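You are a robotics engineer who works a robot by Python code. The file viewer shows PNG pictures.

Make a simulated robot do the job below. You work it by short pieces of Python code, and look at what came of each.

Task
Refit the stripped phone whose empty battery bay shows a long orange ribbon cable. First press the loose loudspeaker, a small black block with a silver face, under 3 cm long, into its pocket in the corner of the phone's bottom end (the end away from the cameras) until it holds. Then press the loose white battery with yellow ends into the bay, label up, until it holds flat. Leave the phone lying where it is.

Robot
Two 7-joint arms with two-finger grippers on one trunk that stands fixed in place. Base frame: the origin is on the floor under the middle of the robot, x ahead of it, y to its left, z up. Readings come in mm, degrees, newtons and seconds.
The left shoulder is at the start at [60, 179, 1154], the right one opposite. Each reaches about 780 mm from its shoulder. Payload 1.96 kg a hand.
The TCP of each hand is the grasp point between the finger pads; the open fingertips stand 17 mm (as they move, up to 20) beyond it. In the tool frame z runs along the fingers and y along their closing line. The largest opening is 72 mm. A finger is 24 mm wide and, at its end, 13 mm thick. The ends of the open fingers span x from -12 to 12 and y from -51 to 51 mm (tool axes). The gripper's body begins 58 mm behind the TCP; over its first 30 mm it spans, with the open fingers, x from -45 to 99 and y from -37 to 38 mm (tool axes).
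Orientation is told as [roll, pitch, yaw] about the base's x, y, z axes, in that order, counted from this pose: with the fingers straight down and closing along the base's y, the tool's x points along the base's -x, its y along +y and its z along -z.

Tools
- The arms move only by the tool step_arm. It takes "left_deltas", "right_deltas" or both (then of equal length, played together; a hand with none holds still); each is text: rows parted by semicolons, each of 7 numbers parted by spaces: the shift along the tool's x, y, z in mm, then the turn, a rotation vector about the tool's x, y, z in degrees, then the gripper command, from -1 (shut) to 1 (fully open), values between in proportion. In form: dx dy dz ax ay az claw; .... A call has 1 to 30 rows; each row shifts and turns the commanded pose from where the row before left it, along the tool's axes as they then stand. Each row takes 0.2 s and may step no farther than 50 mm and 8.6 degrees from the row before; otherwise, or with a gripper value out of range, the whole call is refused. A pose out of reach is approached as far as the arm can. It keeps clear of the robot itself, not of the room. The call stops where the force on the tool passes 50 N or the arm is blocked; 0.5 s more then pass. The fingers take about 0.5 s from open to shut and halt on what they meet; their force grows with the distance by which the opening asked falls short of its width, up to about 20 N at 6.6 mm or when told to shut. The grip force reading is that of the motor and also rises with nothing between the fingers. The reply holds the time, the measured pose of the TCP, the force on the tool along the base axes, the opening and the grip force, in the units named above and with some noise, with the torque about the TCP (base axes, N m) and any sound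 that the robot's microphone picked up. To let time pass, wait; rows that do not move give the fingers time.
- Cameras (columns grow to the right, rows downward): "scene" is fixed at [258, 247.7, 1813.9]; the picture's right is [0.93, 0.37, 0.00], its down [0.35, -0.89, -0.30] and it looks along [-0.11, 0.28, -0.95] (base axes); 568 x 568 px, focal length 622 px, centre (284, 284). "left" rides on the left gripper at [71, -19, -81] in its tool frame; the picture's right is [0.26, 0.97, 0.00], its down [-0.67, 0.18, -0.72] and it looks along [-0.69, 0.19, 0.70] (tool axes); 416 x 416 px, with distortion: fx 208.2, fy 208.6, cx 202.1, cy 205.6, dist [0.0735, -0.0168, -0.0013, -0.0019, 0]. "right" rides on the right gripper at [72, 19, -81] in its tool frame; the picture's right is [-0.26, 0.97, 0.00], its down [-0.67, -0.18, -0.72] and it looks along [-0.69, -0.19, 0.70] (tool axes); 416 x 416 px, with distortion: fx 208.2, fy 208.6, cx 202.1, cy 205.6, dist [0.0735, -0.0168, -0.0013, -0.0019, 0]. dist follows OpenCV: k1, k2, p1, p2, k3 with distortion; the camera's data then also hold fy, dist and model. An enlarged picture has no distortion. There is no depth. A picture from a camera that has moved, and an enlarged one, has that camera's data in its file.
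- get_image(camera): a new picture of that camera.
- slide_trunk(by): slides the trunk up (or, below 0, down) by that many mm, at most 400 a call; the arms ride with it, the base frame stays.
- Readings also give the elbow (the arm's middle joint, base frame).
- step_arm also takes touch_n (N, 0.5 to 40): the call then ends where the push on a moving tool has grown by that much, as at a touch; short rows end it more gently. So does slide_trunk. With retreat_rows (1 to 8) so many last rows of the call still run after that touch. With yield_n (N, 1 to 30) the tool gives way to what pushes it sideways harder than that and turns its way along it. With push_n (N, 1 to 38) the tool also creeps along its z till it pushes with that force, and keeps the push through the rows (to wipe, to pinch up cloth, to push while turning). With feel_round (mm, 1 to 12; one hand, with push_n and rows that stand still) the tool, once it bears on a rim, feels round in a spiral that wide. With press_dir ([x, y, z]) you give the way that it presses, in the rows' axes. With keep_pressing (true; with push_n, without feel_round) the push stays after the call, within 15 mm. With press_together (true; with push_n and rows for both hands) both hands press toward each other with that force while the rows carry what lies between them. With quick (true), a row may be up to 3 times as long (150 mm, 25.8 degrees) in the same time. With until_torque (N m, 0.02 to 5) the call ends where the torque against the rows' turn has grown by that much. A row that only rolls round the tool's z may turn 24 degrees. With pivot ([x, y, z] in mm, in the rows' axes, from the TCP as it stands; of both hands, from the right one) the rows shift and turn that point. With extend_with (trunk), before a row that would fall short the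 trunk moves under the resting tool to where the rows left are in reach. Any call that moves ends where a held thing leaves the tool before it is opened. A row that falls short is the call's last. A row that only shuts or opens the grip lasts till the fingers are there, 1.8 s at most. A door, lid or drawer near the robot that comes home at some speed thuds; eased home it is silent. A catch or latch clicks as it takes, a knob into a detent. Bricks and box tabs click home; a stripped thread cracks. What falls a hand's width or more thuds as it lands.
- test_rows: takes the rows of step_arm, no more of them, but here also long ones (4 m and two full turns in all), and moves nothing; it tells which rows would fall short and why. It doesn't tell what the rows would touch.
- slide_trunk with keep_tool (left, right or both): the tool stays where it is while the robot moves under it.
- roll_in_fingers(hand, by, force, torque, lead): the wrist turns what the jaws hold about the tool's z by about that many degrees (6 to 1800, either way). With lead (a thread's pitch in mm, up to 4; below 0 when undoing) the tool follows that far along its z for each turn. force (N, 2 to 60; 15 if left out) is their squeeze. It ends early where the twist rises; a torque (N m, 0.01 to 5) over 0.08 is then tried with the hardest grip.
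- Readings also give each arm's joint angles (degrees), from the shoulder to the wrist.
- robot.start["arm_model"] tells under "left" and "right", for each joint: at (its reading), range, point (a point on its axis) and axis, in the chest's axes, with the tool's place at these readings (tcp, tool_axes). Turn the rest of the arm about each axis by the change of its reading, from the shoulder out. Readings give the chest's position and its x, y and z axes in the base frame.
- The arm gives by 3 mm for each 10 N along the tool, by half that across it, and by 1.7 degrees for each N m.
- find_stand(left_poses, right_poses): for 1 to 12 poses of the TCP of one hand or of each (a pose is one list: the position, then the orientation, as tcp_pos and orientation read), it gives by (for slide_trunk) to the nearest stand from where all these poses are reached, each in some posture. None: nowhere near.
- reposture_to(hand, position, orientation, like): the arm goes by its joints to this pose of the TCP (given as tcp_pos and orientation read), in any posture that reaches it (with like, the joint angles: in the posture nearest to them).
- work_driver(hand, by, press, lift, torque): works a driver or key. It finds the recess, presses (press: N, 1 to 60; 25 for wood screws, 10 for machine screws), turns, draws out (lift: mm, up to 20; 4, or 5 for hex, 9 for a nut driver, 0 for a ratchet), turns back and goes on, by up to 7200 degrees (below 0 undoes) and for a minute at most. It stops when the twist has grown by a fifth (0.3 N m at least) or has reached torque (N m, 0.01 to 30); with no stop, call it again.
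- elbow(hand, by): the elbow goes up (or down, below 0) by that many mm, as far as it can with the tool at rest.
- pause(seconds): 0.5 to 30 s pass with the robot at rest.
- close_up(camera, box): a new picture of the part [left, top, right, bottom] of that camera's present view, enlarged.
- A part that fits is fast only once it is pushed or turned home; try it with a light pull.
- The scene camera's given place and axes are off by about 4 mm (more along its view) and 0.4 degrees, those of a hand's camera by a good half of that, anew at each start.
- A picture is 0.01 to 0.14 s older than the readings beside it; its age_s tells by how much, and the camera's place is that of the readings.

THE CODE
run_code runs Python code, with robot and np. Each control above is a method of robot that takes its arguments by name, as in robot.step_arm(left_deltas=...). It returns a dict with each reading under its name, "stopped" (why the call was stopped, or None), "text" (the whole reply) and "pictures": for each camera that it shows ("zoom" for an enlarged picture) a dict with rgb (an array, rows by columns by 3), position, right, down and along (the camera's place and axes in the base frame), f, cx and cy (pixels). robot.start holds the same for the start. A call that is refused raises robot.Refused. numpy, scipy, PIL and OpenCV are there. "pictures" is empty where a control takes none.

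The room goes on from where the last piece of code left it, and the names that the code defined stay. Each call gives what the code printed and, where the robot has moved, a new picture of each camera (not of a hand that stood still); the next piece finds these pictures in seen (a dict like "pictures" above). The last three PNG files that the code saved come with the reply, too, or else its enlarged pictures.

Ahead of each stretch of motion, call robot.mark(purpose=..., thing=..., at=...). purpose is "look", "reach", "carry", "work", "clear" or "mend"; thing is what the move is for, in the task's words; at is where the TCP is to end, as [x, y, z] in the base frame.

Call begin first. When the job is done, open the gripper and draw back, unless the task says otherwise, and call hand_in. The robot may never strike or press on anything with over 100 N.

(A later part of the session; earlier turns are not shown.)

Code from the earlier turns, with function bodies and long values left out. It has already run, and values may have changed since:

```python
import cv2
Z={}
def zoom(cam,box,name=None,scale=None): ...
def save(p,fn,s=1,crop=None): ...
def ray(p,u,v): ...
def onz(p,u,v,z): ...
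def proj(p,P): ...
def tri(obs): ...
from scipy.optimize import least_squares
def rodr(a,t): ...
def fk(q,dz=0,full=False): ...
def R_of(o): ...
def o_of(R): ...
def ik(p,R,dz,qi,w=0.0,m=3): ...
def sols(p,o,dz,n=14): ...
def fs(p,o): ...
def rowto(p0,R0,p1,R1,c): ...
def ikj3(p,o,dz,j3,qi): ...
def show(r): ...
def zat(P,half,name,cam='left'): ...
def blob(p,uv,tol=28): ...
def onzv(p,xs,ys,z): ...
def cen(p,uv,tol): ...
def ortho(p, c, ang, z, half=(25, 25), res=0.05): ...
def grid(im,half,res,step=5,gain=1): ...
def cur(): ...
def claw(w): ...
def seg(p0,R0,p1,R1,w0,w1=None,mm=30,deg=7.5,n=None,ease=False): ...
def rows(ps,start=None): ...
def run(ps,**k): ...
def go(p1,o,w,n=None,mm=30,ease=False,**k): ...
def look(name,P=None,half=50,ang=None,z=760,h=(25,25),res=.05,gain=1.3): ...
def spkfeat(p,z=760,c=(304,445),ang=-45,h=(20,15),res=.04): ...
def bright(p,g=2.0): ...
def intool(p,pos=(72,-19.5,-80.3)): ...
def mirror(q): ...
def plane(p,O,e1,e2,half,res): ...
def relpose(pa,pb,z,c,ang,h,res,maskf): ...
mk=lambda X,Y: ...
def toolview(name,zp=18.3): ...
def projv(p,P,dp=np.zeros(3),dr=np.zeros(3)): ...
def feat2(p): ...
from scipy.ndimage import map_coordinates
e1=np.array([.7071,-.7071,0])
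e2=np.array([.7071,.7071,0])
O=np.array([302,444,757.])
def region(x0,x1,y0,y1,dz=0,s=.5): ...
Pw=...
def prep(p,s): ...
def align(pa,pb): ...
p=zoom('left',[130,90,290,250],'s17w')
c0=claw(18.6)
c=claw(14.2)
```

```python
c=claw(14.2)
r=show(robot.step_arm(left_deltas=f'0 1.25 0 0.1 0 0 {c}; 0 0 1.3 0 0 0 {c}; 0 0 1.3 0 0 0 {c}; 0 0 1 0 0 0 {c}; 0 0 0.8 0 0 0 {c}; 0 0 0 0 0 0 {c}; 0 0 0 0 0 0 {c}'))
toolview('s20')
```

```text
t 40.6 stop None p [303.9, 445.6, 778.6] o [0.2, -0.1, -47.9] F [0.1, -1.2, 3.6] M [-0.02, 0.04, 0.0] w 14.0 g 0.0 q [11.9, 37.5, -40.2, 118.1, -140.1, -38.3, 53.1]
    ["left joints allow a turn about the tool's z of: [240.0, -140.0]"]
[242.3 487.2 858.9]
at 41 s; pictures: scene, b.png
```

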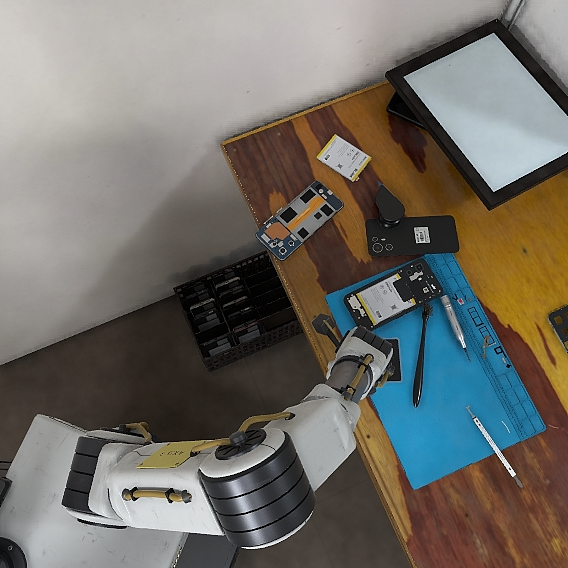

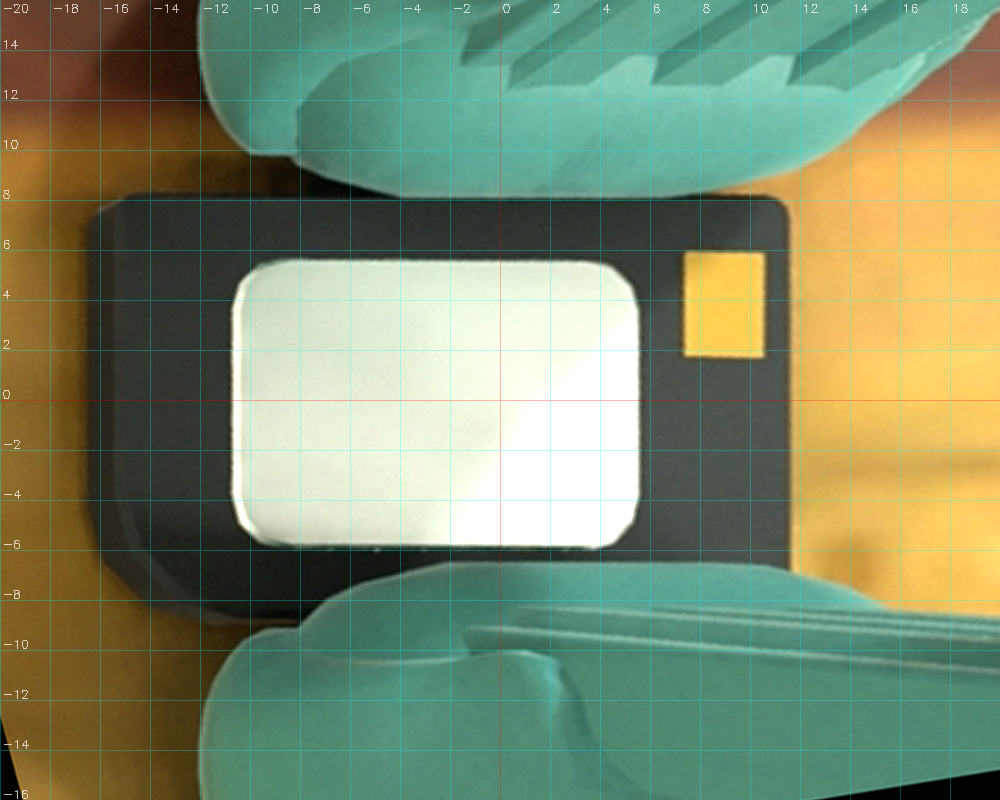

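```python
c=claw(10.9)
r=show(robot.step_arm(left_deltas=f'0 0 0.3 0.05 0 0 {c}; '+'; '.join([f'0 0 0 0 0 0 {c}']*3)))
toolview('s21')
```

```text
t 41.6 stop None p [303.6, 446.0, 779.3] o [0.1, -0.1, -47.9] F [-0.8, -0.9, 5.5] M [0.05, 0.0, 0.02] w 11.6 g 2.7 q [11.9, 37.6, -40.3, 117.9, -140.3, -38.6, 53.2]
    ["left joints allow a turn about the tool's z of: [240.0, -140.0]"]
[240.4 487.5 859.2]
at 42 s; pictures: scene, b.png
```

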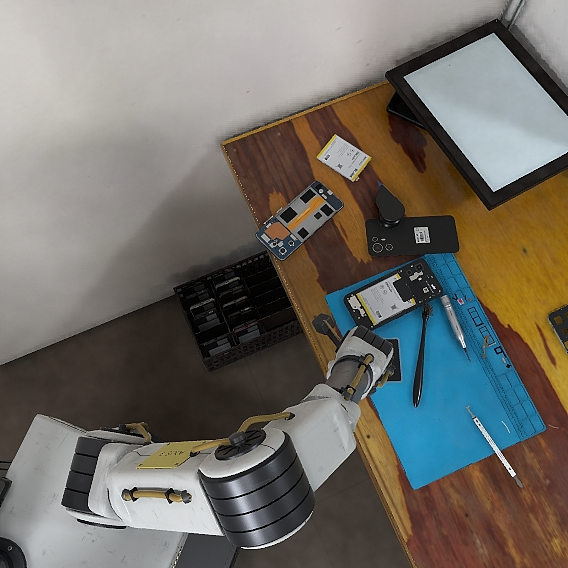

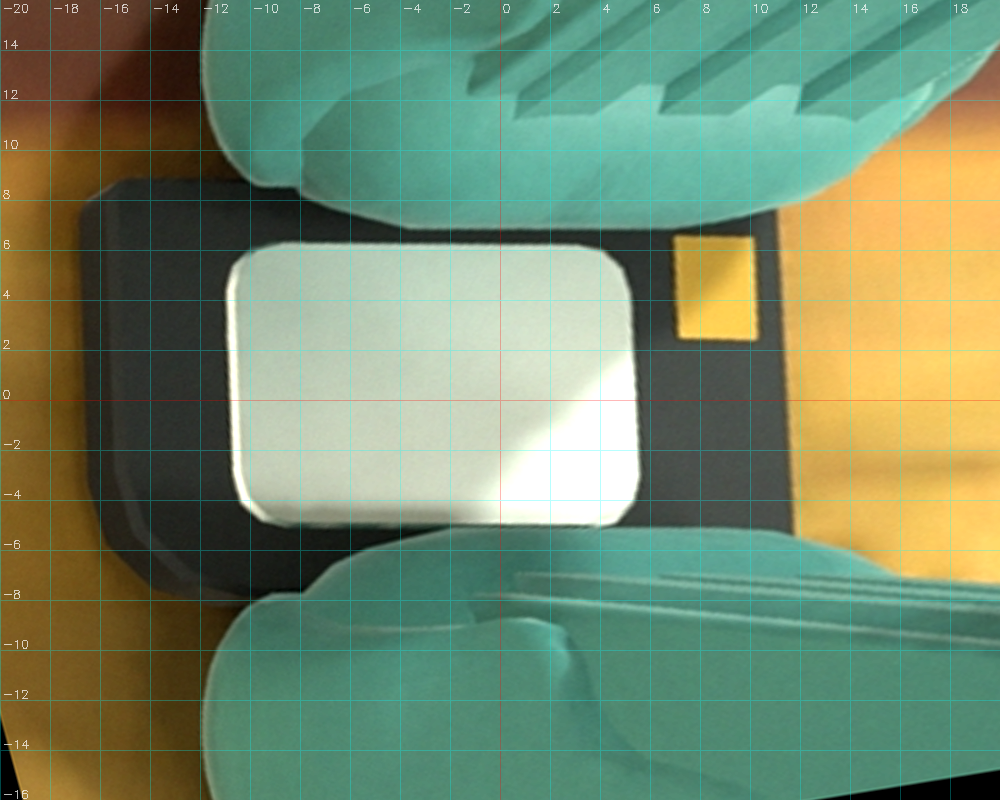

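```python
r=show(robot.step_arm(left_deltas=f'0 0 -1.5 0 0 0 {c}; 0 0 -1.7 0 0 0 {c}; 0 0 -1.8 0 0 0 {c}'))
toolview('s22')
```

```text
t 42.7 stop stopped in row 3 (left hand): the held thing left the tool; the commanded pose is now the measured one p [303.6, 446.5, 783.0] o [-0.1, -0.1, -48.0] F [0.0, -0.3, 0.8] M [0.01, 0.0, 0.01] w 9.8 g 0.0 q [11.3, 37.1, -40.9, 118.1, -140.7, -39.0, 53.6]
    ["left joints allow a turn about the tool's z of: [240.0, -140.0]", 'stopped in row 3 (left hand): the held thing left the tool; the commanded pose is now the measured one']
[241.3 487.1 862.5]
at 43 s; pictures: scene, left, b.png
```

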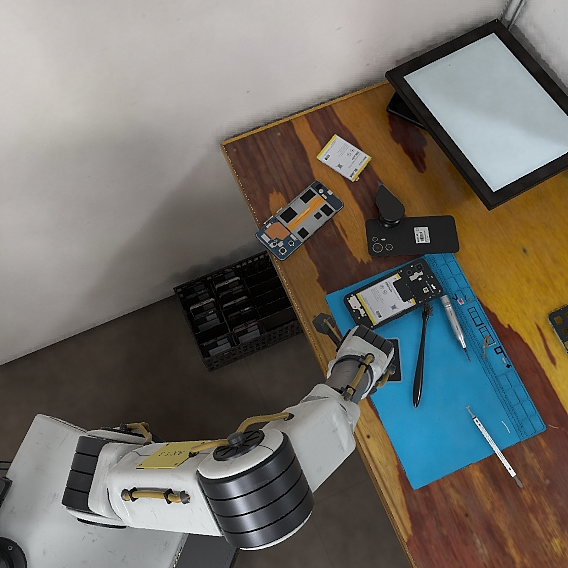

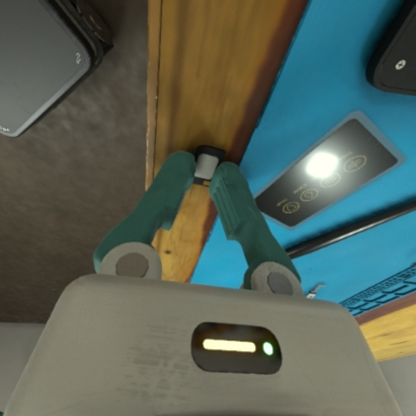

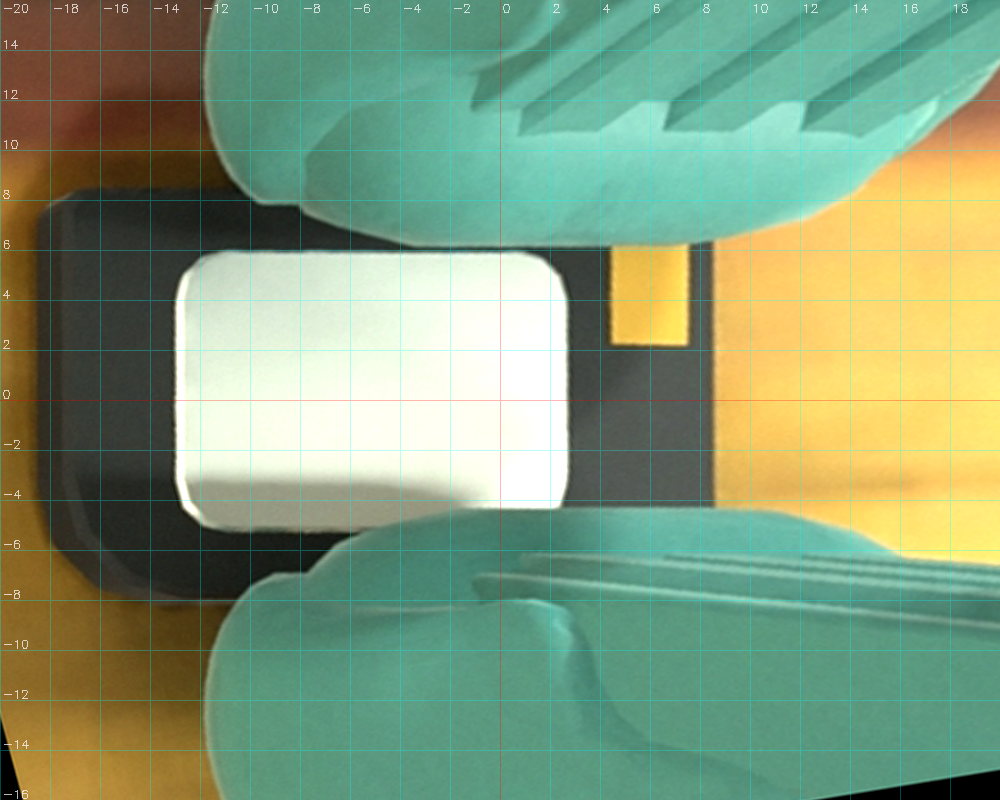

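```python
p,R=cur()
robot.mark(purpose='mend',thing='loudspeaker',at=[float(x) for x in p+2*R[:,1]+4*R[:,2]])
c=claw(14.4)
r=show(robot.step_arm(left_deltas=f'0.4 2 0 -0.8 0 0 {c}; 0.4 1.5 0.3 -0.7 0 0 {c}; 0 0 1 0 0 0 {c}; 0 0 0.8 0 0 0 {c}'))
toolview('s23');import shutil;shutil.copy('b.png','a.png')
r=show(robot.step_arm(left_deltas=f'0 0 0.4 0 0 0 {c}; 0 0 0 0 0 0 {c}; '+'; '.join([f'0 -0.5 0.1 0 0 0 {c}']*3+[f'0 0 0 0 0 0 {c}']*2),push_n=3))
toolview('s24')
```

```text
t 43.7 stop None p [305.9, 448.7, 780.5] o [1.5, -0.1, -47.9] F [0.2, 0.9, 0.4] M [-0.02, -0.02, 0.03] w 13.8 g 0.1 q [11.8, 36.8, -40.3, 118.5, -139.5, -37.1, 52.5]
    ["left joints allow a turn about the tool's z of: [240.0, -140.0]"]
[241.5 487.4 860. ]
t 45.3 stop None p [304.1, 447.8, 779.3] o [1.6, -0.1, -47.9] F [1.1, -0.3, 0.4] M [0.01, -0.03, -0.02] w 14.3 g 1.0 q [11.9, 36.8, -40.1, 119.0, -139.1, -36.6, 52.0]
    ["left joints allow a turn about the tool's z of: [240.0, -140.0]"]
[240.4 486.8 857.6]
at 45 s; pictures: scene, left, a.png, b.png
```

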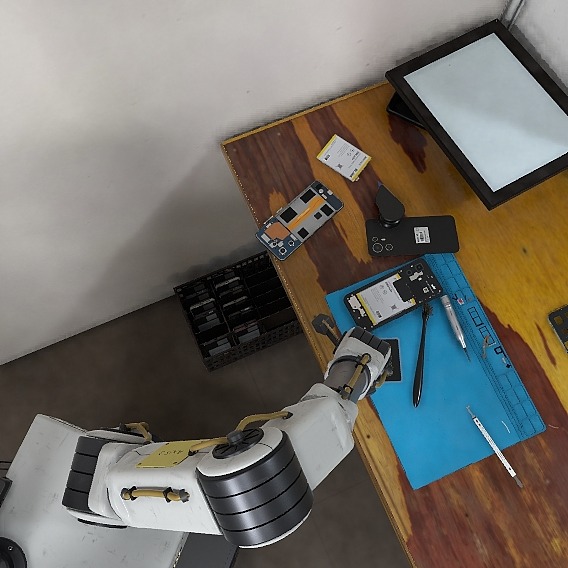

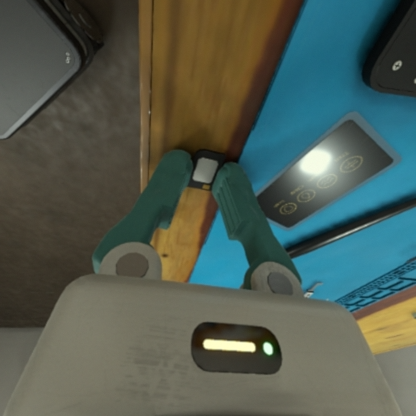

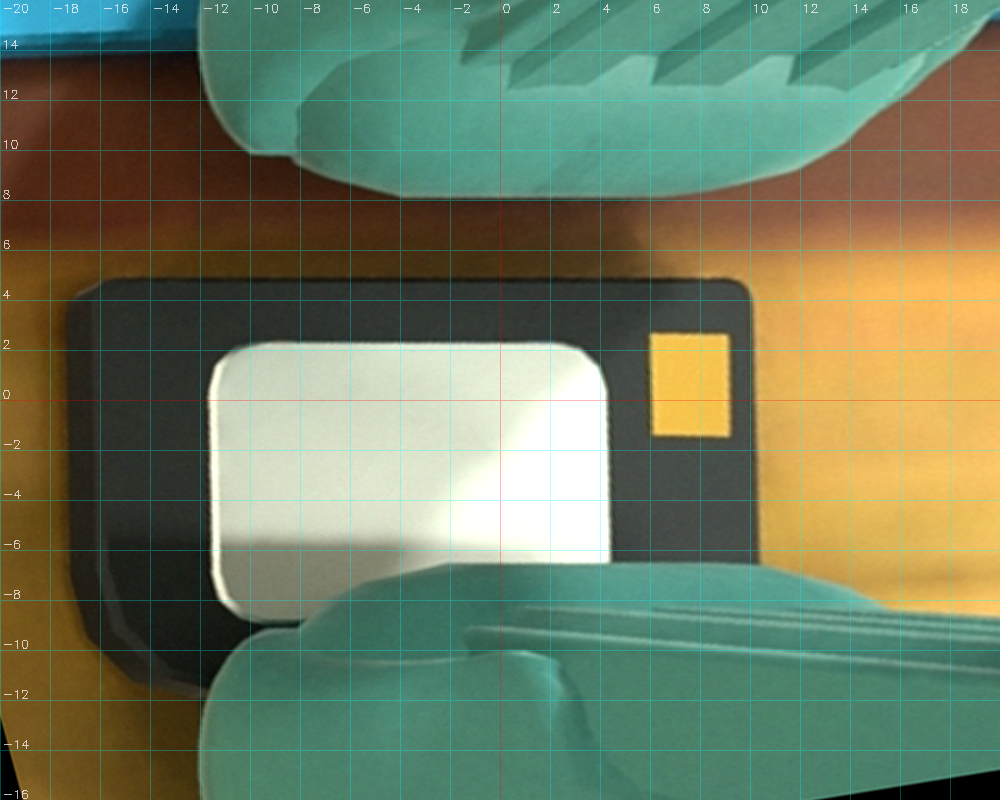

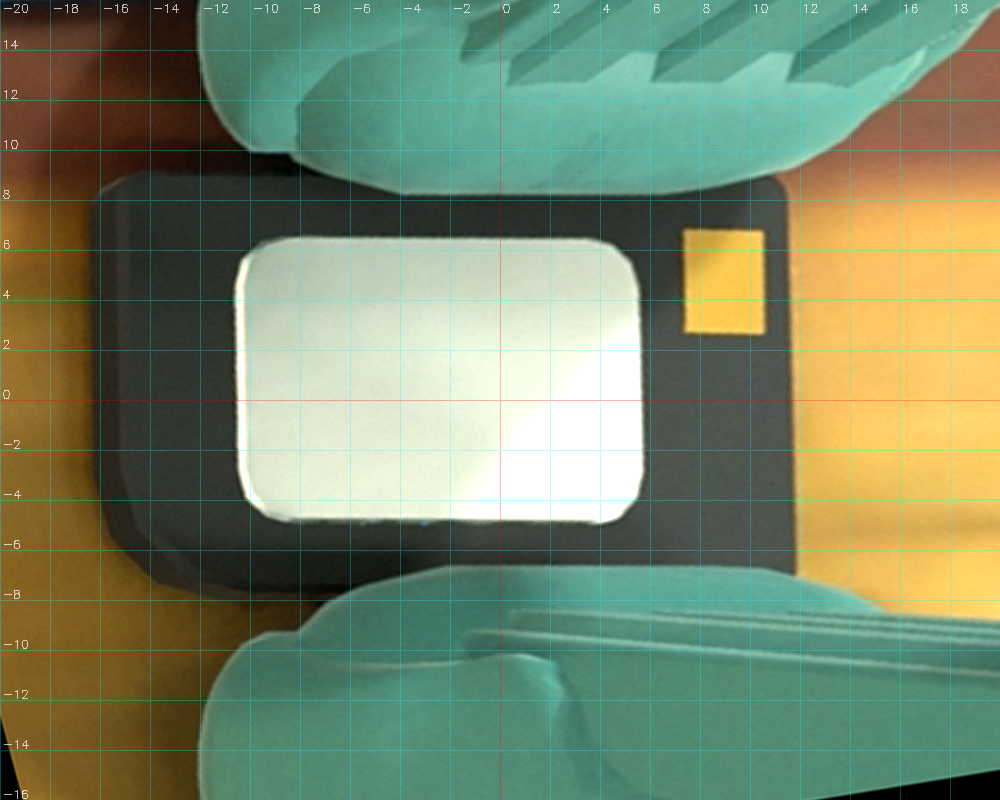

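```python
r=show(robot.step_arm(left_deltas=f'0 0 -1.5 0 0 0 {c}; 0 0 -1.5 0 0 0 {c}'))
toolview('s25')
```

```text
t 46.1 stop None p [304.5, 448.4, 782.4] o [1.6, -0.1, -47.9] F [-0.1, 0.8, -0.2] M [0.01, -0.02, -0.01] w 13.9 g 0.1 q [11.5, 36.5, -40.6, 119.0, -139.5, -37.0, 52.4]
    ["left joints allow a turn about the tool's z of: [240.0, -140.0]"]
[240.  487.1 860.3]
at 46 s; pictures: scene, b.png
```

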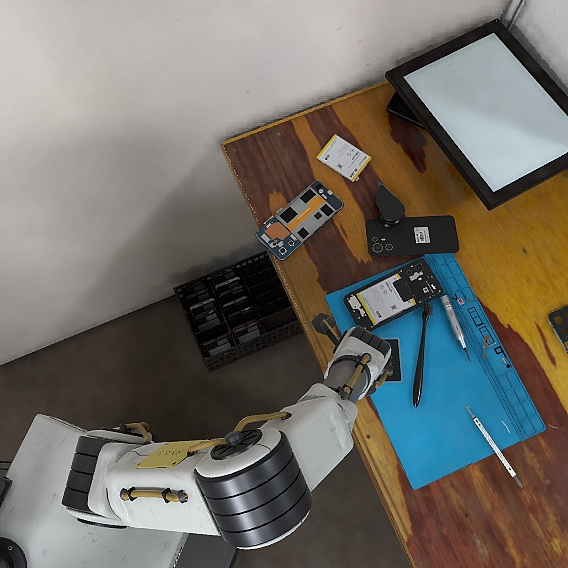

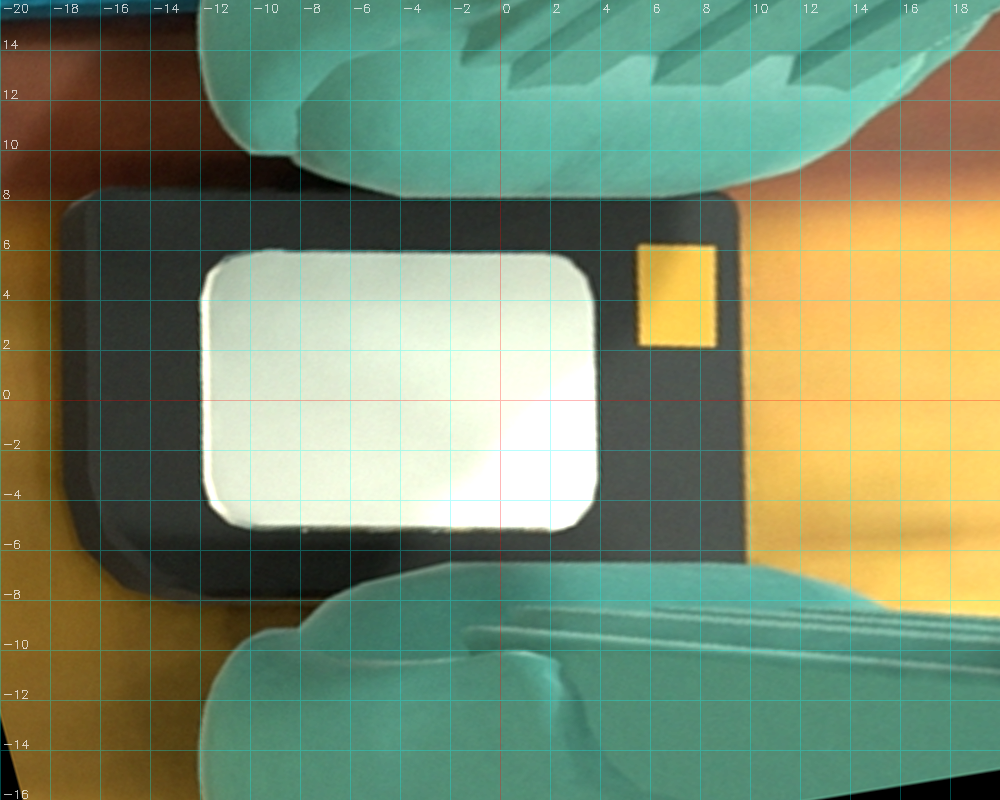

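```python
r=show(robot.step_arm(left_deltas=f'0 -1.2 0.2 1.0 0 0 {c}; 0 0 0.6 0.7 0 0 {c}; 0 0 0.7 0 0 0 {c}; 0 0 0.5 0 0 0 {c}; '+'; '.join([f'0 0.4 0.45 0 0 0 {c}']*4)))
toolview('s26')
```

```text
t 47.8 stop None p [306.1, 448.8, 780.4] o [0.0, 0.0, -48.0] F [0.0, 0.6, 5.6] M [0.05, -0.07, -0.01] w 13.9 g 0.0 q [11.6, 38.2, -40.8, 117.2, -140.2, -39.2, 53.5]
    ["left joints allow a turn about the tool's z of: [240.0, -140.0]"]
[242.7 488.2 859.8]
at 48 s; pictures: scene, b.png
```

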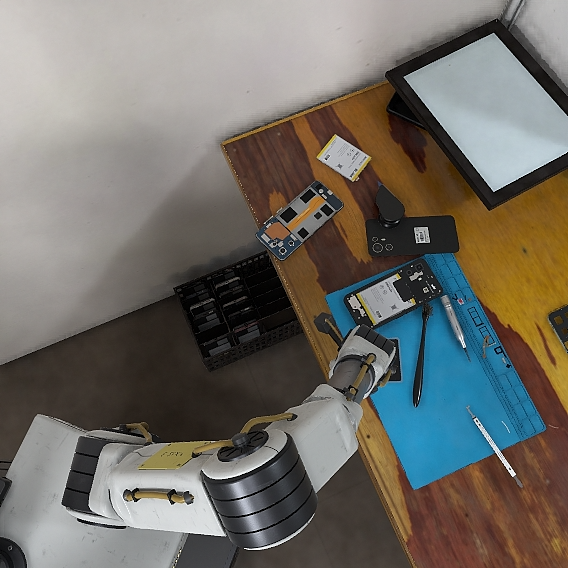

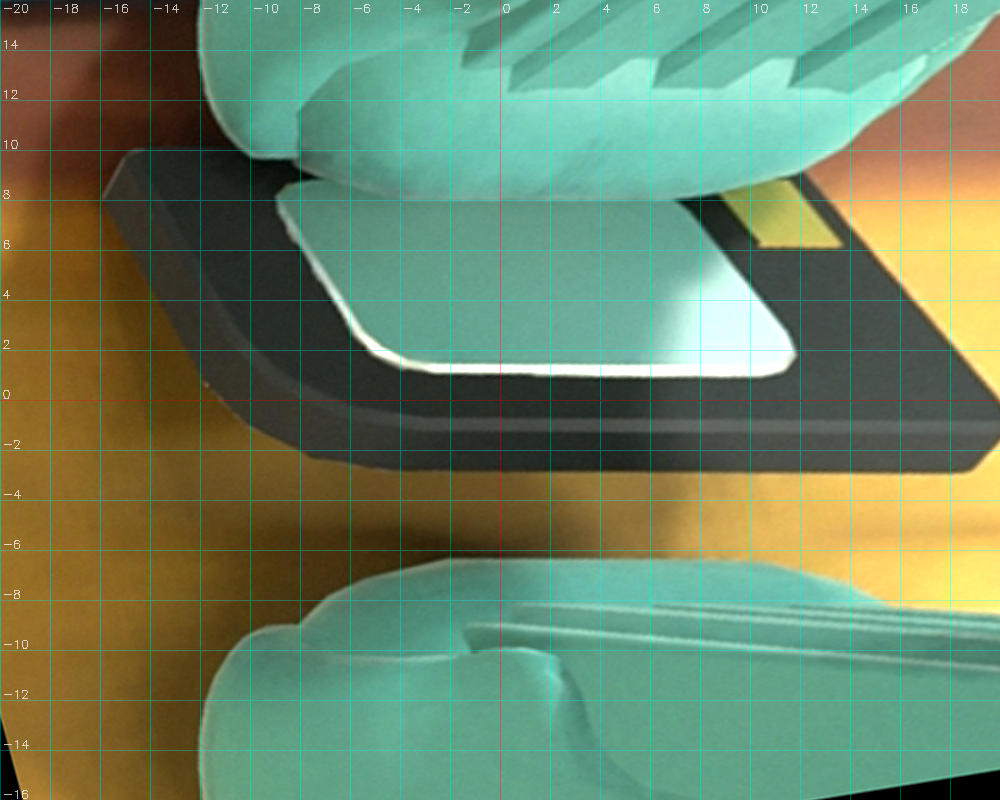

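```python
c1=claw(10.5);c2=claw(7)
r=show(robot.step_arm(left_deltas=f'0 0 0 0 0 0 {c1}; 0 0 0 0 0 0 {c2}; 0 0 0 0 0 0 {c2}'))
toolview('s27');save(bright(Z['s27']),'a.png',2)
```

```text
t 48.8 stop None p [304.4, 448.0, 781.4] o [0.1, 0.0, -47.9] F [-0.5, 0.0, 7.1] M [0.04, -0.06, 0.03] w 9.9 g 7.0 q [11.5, 37.9, -40.8, 117.5, -140.0, -38.9, 53.3]
    ["left joints allow a turn about the tool's z of: [240.0, -140.0]"]
[242.1 487.8 859.9]
at 49 s; pictures: scene, left, b.png, a.png
```

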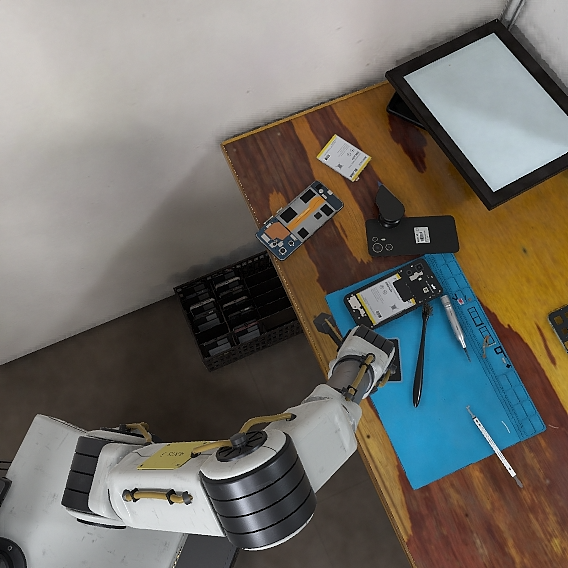

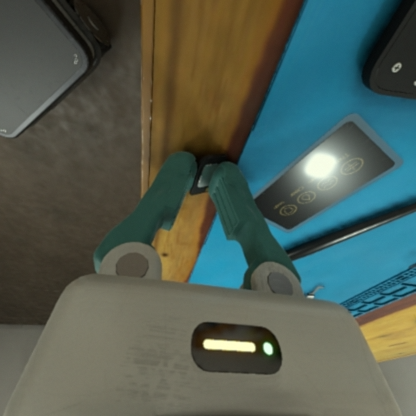

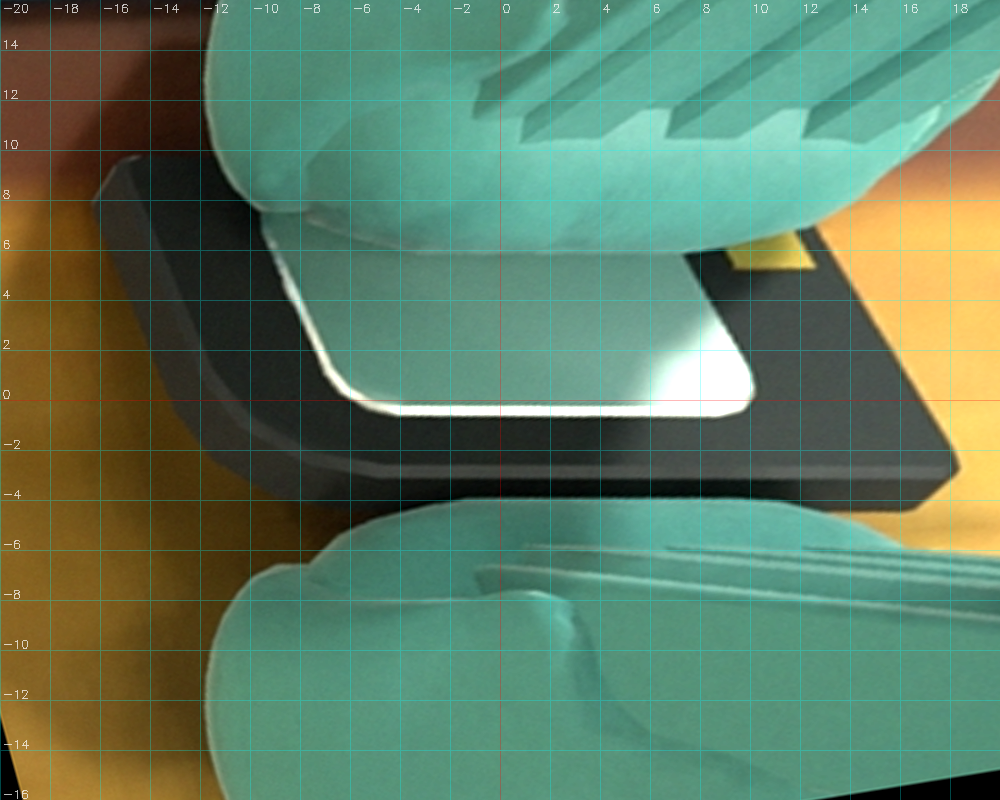

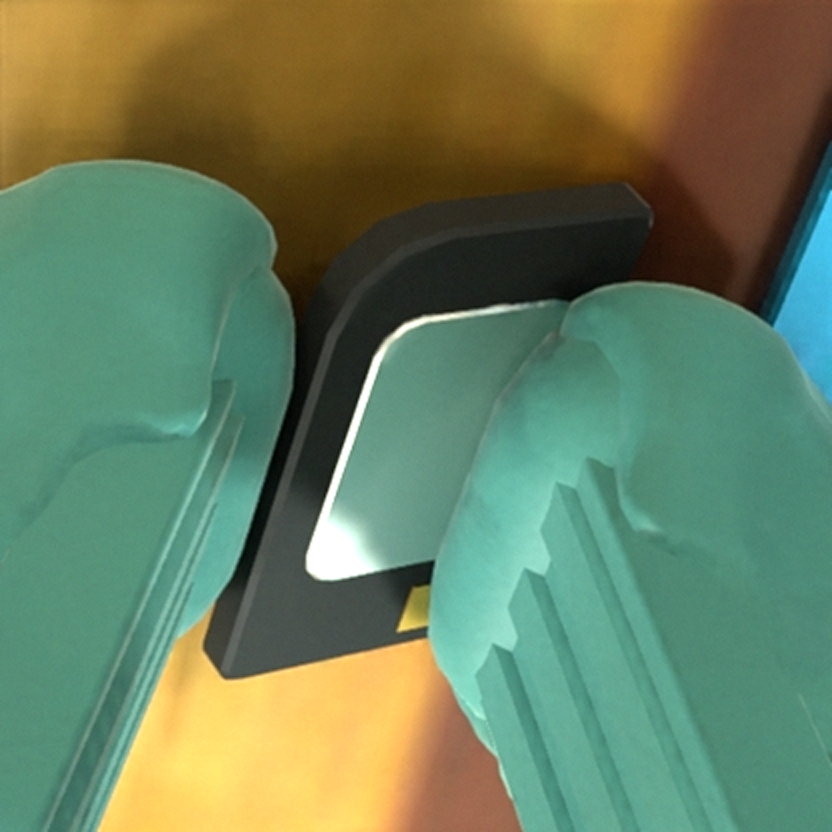

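```python
r=show(robot.step_arm(left_deltas='; '.join([f'0 0 -0.9 0 0 0 {c2}']*5)))
toolview('s28');save(bright(Z['s28']),'a.png',2)
```

```text
t 50.4 stop None p [304.5, 449.1, 784.7] o [0.0, 0.0, -47.9] F [0.1, 1.9, 7.4] M [0.02, -0.06, 0.01] w 3.1 g 14.8 q [10.9, 37.4, -41.6, 117.4, -140.6, -39.6, 53.8]
    ["left joints allow a turn about the tool's z of: [240.0, -140.0]"]
[242.4 488.5 865. ]
at 50 s; pictures: scene, left, b.png, a.png
```

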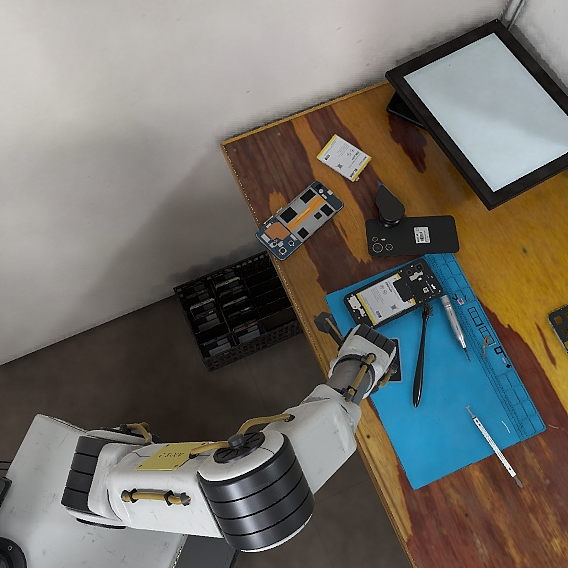

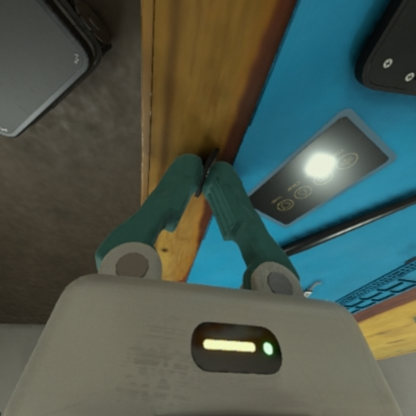

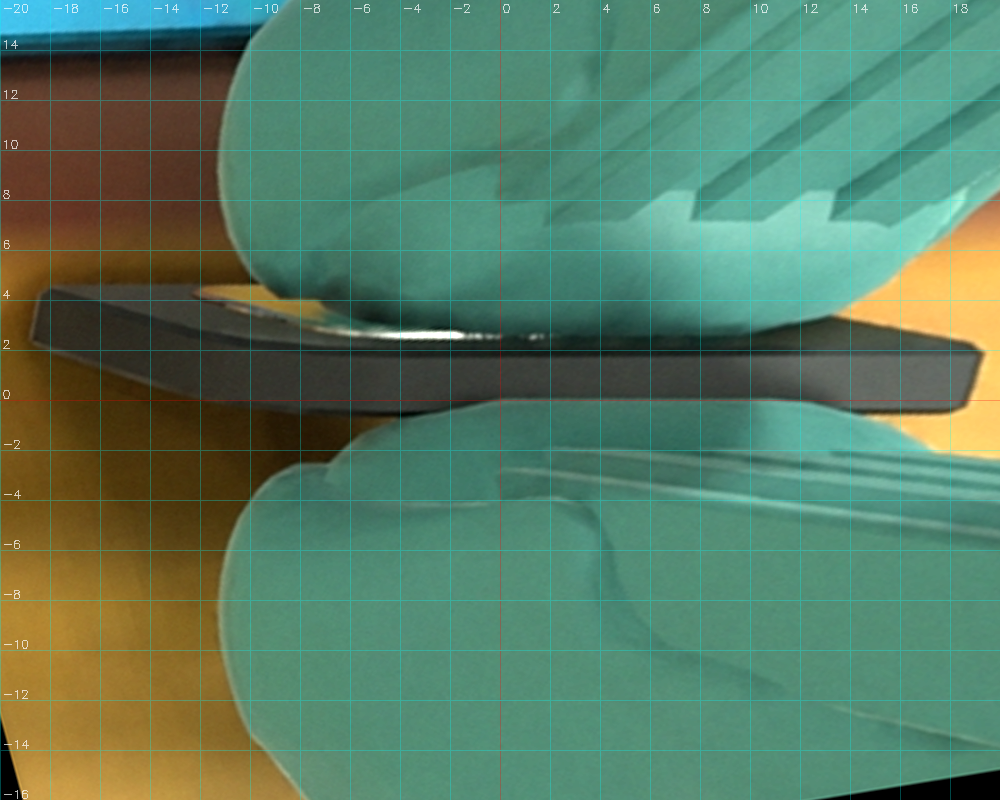

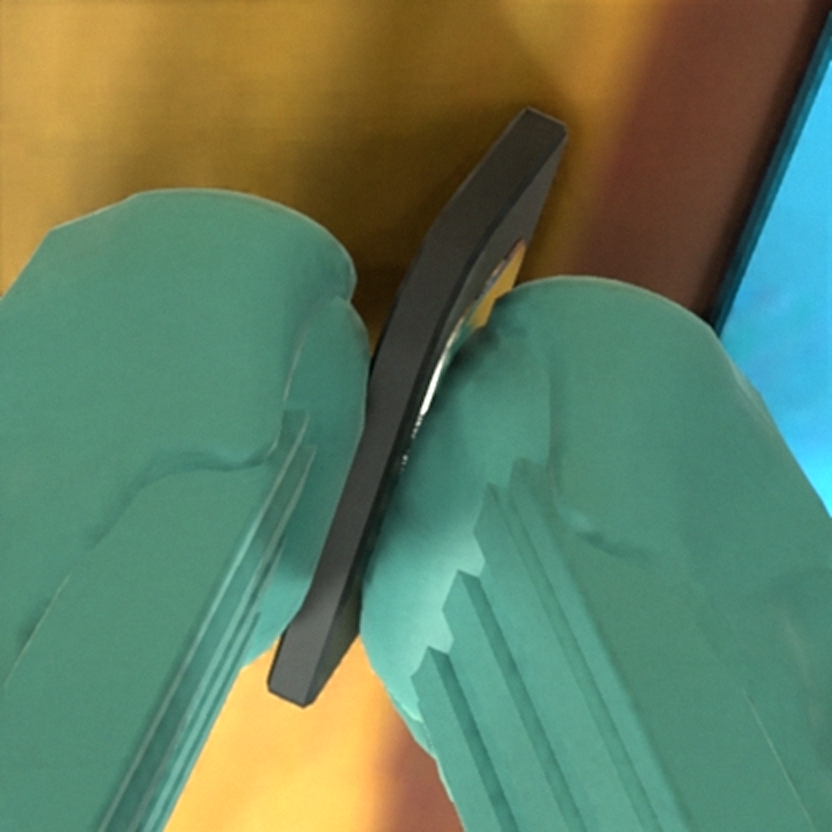

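```python
c3=claw(8.5)
r=show(robot.step_arm(left_deltas=f'0 1.6 -0.7 0 0 0 {c2}; 0 1.4 -0.5 0 0 0 {c2}'))
toolview('s29');save(bright(Z['s29']),'a.png',2)
```

```text
t 51.2 stop stopped in row 2 (left hand): the held thing left the tool; the commanded pose is now the measured one p [306.8, 450.9, 784.1] o [-0.2, -0.1, -47.9] F [-0.7, -0.2, 0.8] M [0.01, 0.02, 0.04] w 7.7 g 0.0 q [11.2, 38.0, -41.4, 116.7, -140.5, -40.1, 53.9]
    ["left joints allow a turn about the tool's z of: [240.0, -140.0]", 'stopped in row 2 (left hand): the held thing left the tool; the commanded pose is now the measured one']
[245.  490.6 864.3]
at 51 s; pictures: scene, left, b.png, a.png
```

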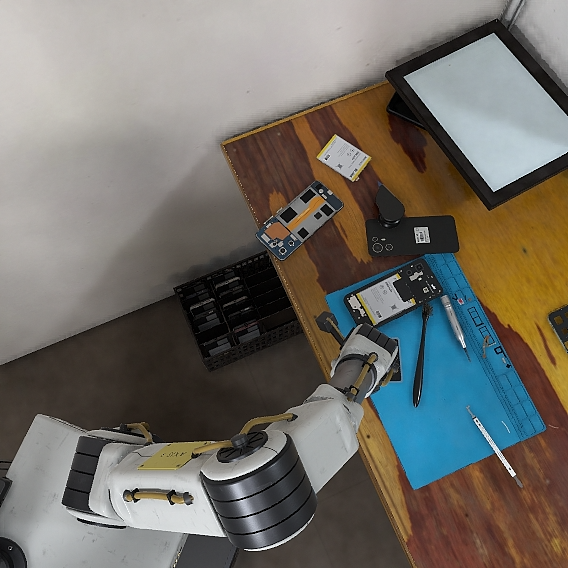

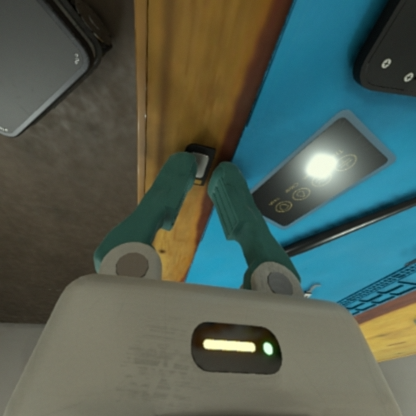

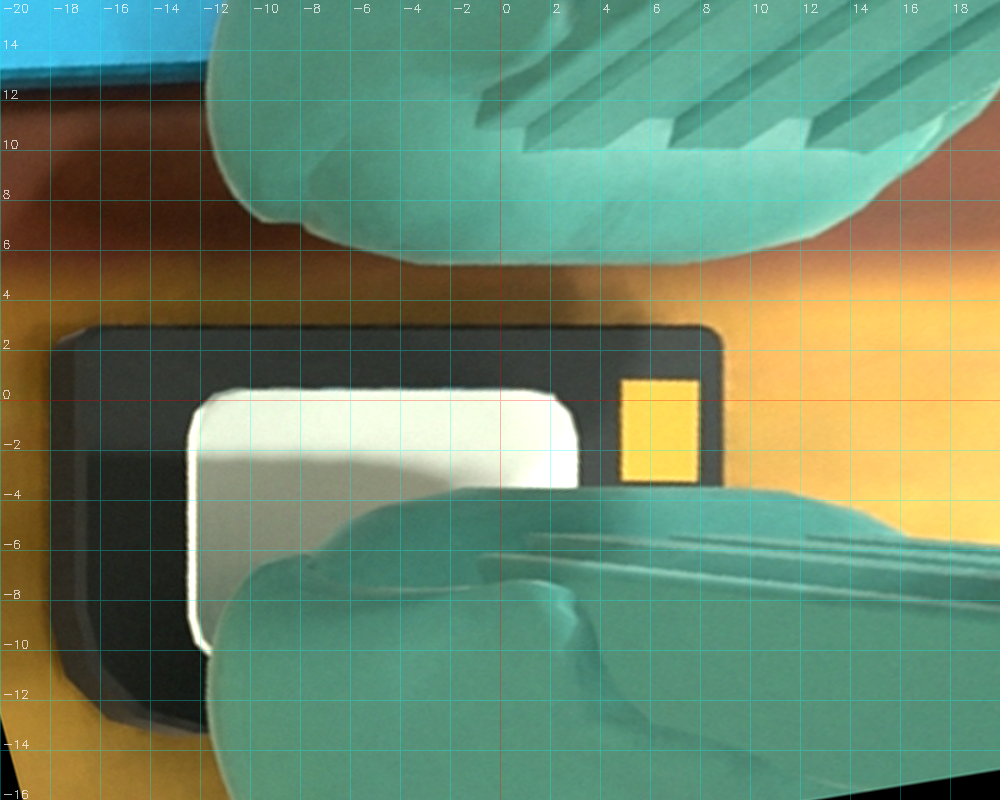

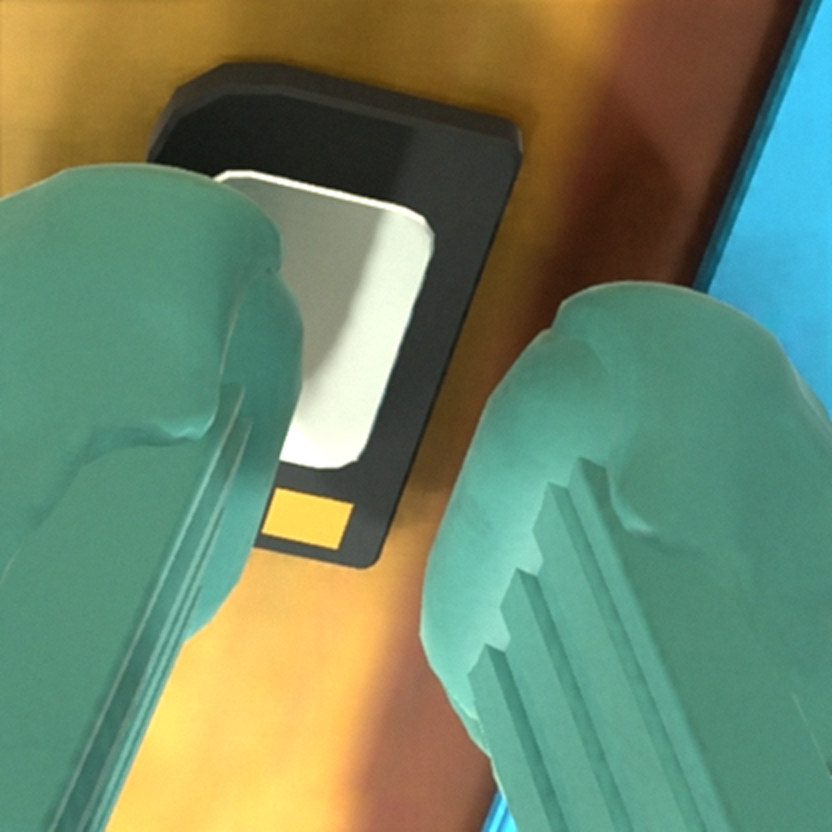

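```python
p,R=cur()
robot.mark(purpose='mend',thing='loudspeaker',at=[float(x) for x in p-12*R[:,1]+5*R[:,2]])
c2=claw(7);c=claw(13.9)
r=show(robot.step_arm(left_deltas=f'0 2 1.5 -0.2 0 0 {c2}; 0 0.6 1.2 0 0 0 {c2}; '+'; '.join([f'0 0 0.7 0 0 0 {c2}']*6),touch_n=2))
r=show(robot.step_arm(left_deltas=f'0 0 0.9 0 0 0 {c2}; '+'; '.join([f'0 -1.9 0 0 0 0 {c2}']*4)+f'; 0 0 -3.2 0 0 0 {c2}; 0 -4.2 0 0 0 0 {c}; 0 -4.2 0 0 0 0 {c}'))
toolview('s30')
```

```text
t 52.7 stop stopped in row 5 (left hand): the force on the tool changed by as much as was asked; the commanded pose now lies on the row's line, as far along as the tool got p [309.8, 452.7, 781.5] o [-0.2, -0.1, -47.9] F [0.3, -0.1, 0.7] M [-0.02, -0.03, 0.06] w 6.9 g 0.0 q [11.5, 38.8, -41.0, 116.0, -140.1, -40.1, 53.8]
    ["left joints allow a turn about the tool's z of: [240.0, -140.0]", "stopped in row 5 (left hand): the force on the tool changed by as much as was asked; the commanded pose now lies on the row's line, as far along as the tool got"]
t 54.7 stop None p [297.1, 441.5, 782.3] o [-0.2, -0.1, -47.9] F [0.3, -0.6, -0.5] M [0.02, 0.04, 0.01] w 14.4 g 0.1 q [10.3, 36.4, -41.9, 119.9, -140.3, -38.4, 52.8]
    ["left joints allow a turn about the tool's z of: [240.0, -140.0]"]
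[233.5 483.3 862. ]
at 55 s; pictures: scene, left, b.png
```

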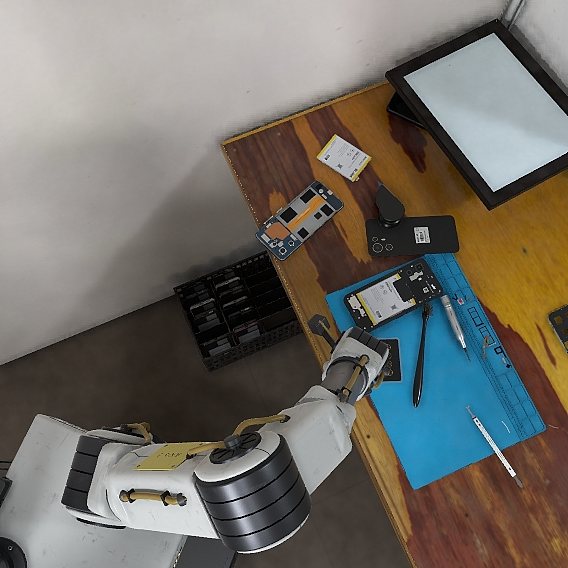

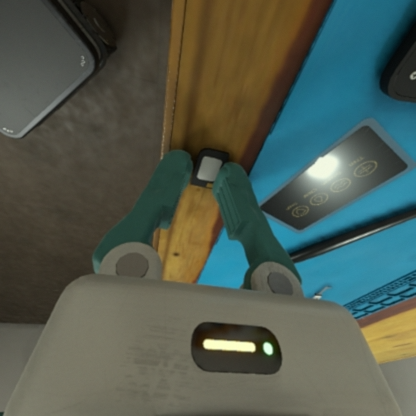

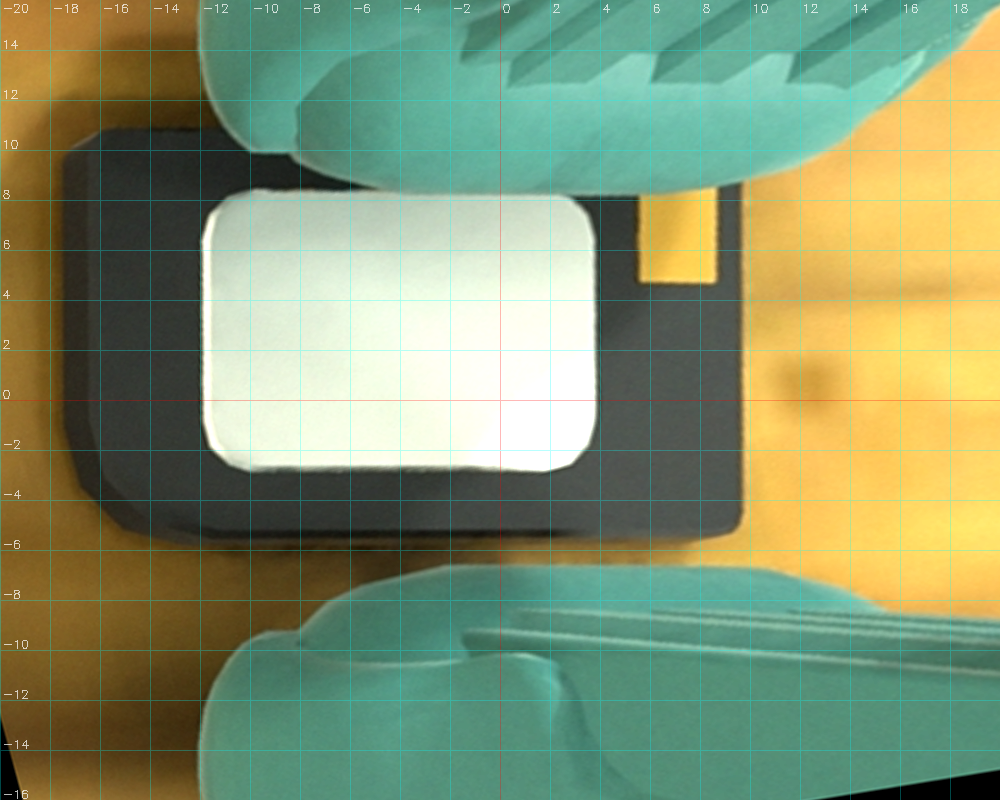

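```python
r=show(robot.step_arm(left_deltas=f'0 0.6 1.0 0 0 0 {c}; 0 0 0.6 0 0 0 {c}; '+'; '.join([f'0 0.45 0.5 0 0 0 {c}']*6)))
toolview('s31')
```

```text
t 56.6 stop None p [300.2, 444.9, 777.9] o [-0.1, -0.1, -47.9] F [1.1, 1.1, 2.9] M [0.09, -0.04, 0.02] w 14.4 g 0.7 q [10.9, 37.4, -41.4, 119.0, -139.6, -38.5, 52.7]
    ["left joints allow a turn about the tool's z of: [240.0, -140.0]"]
[236.7 483.7 860. ]
at 57 s; pictures: scene, left, b.png
```

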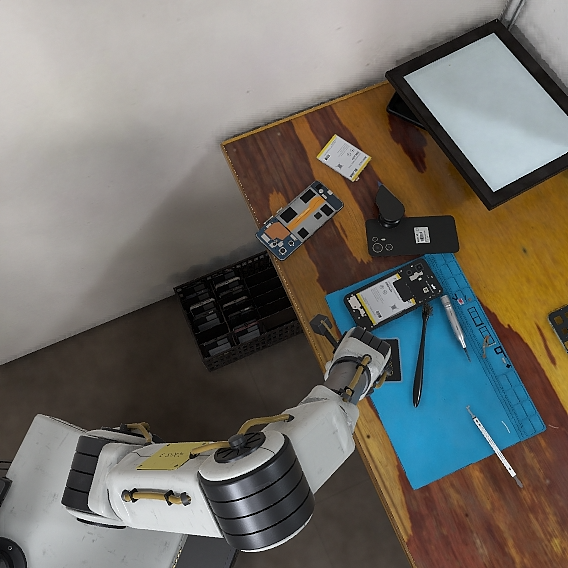

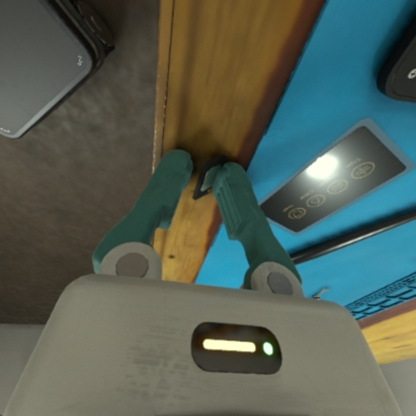

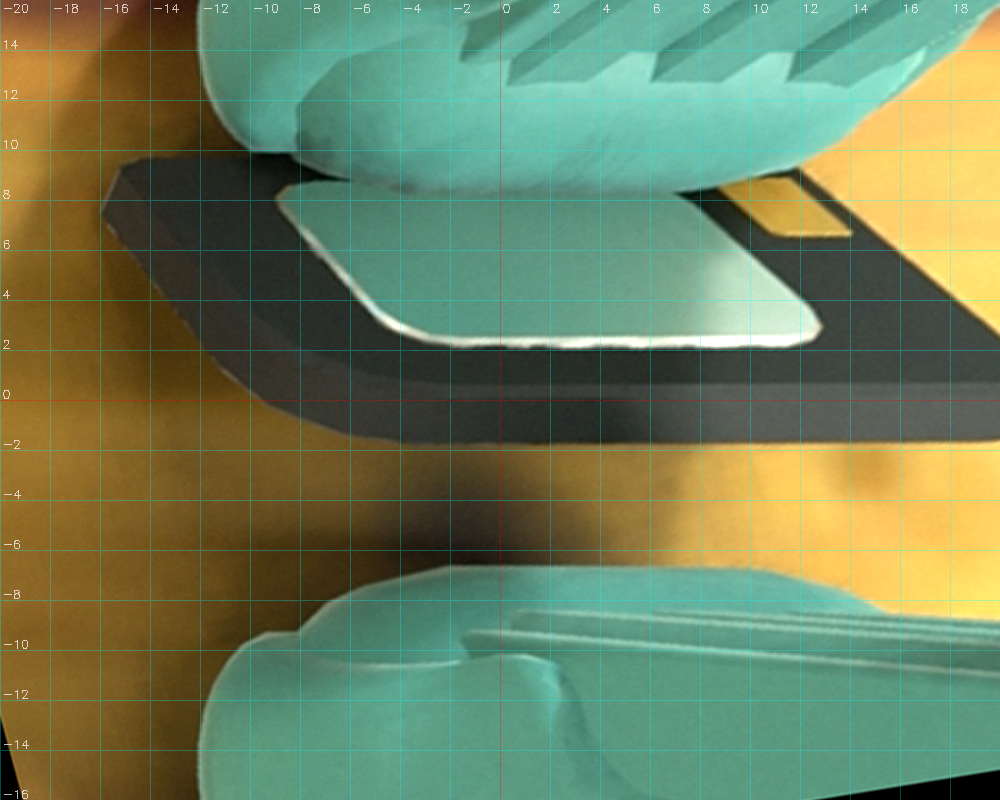

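```python
r=show(robot.step_arm(left_deltas=f'0 0 0 0 0 0 {c2}; 0 0 0 0 0 0 {c2}; 0 0.6 0 0 0 0 {c2}; 0 0.6 0 0 0 0 {c2}'))
toolview('s32');save(bright(Z['s32']),'a.png',2)
```

```text
t 58.5 stop None p [300.5, 444.4, 778.8] o [-0.2, 0.0, -47.8] F [-0.1, 0.4, -0.6] M [0.02, -0.01, 0.0] w 6.6 g 0.0 q [10.9, 37.7, -41.3, 118.7, -139.5, -38.5, 52.7]
    ["left joints allow a turn about the tool's z of: [240.0, -140.0]"]
[237.9 484.5 857.4]
at 59 s; pictures: scene, left, b.png, a.png
```

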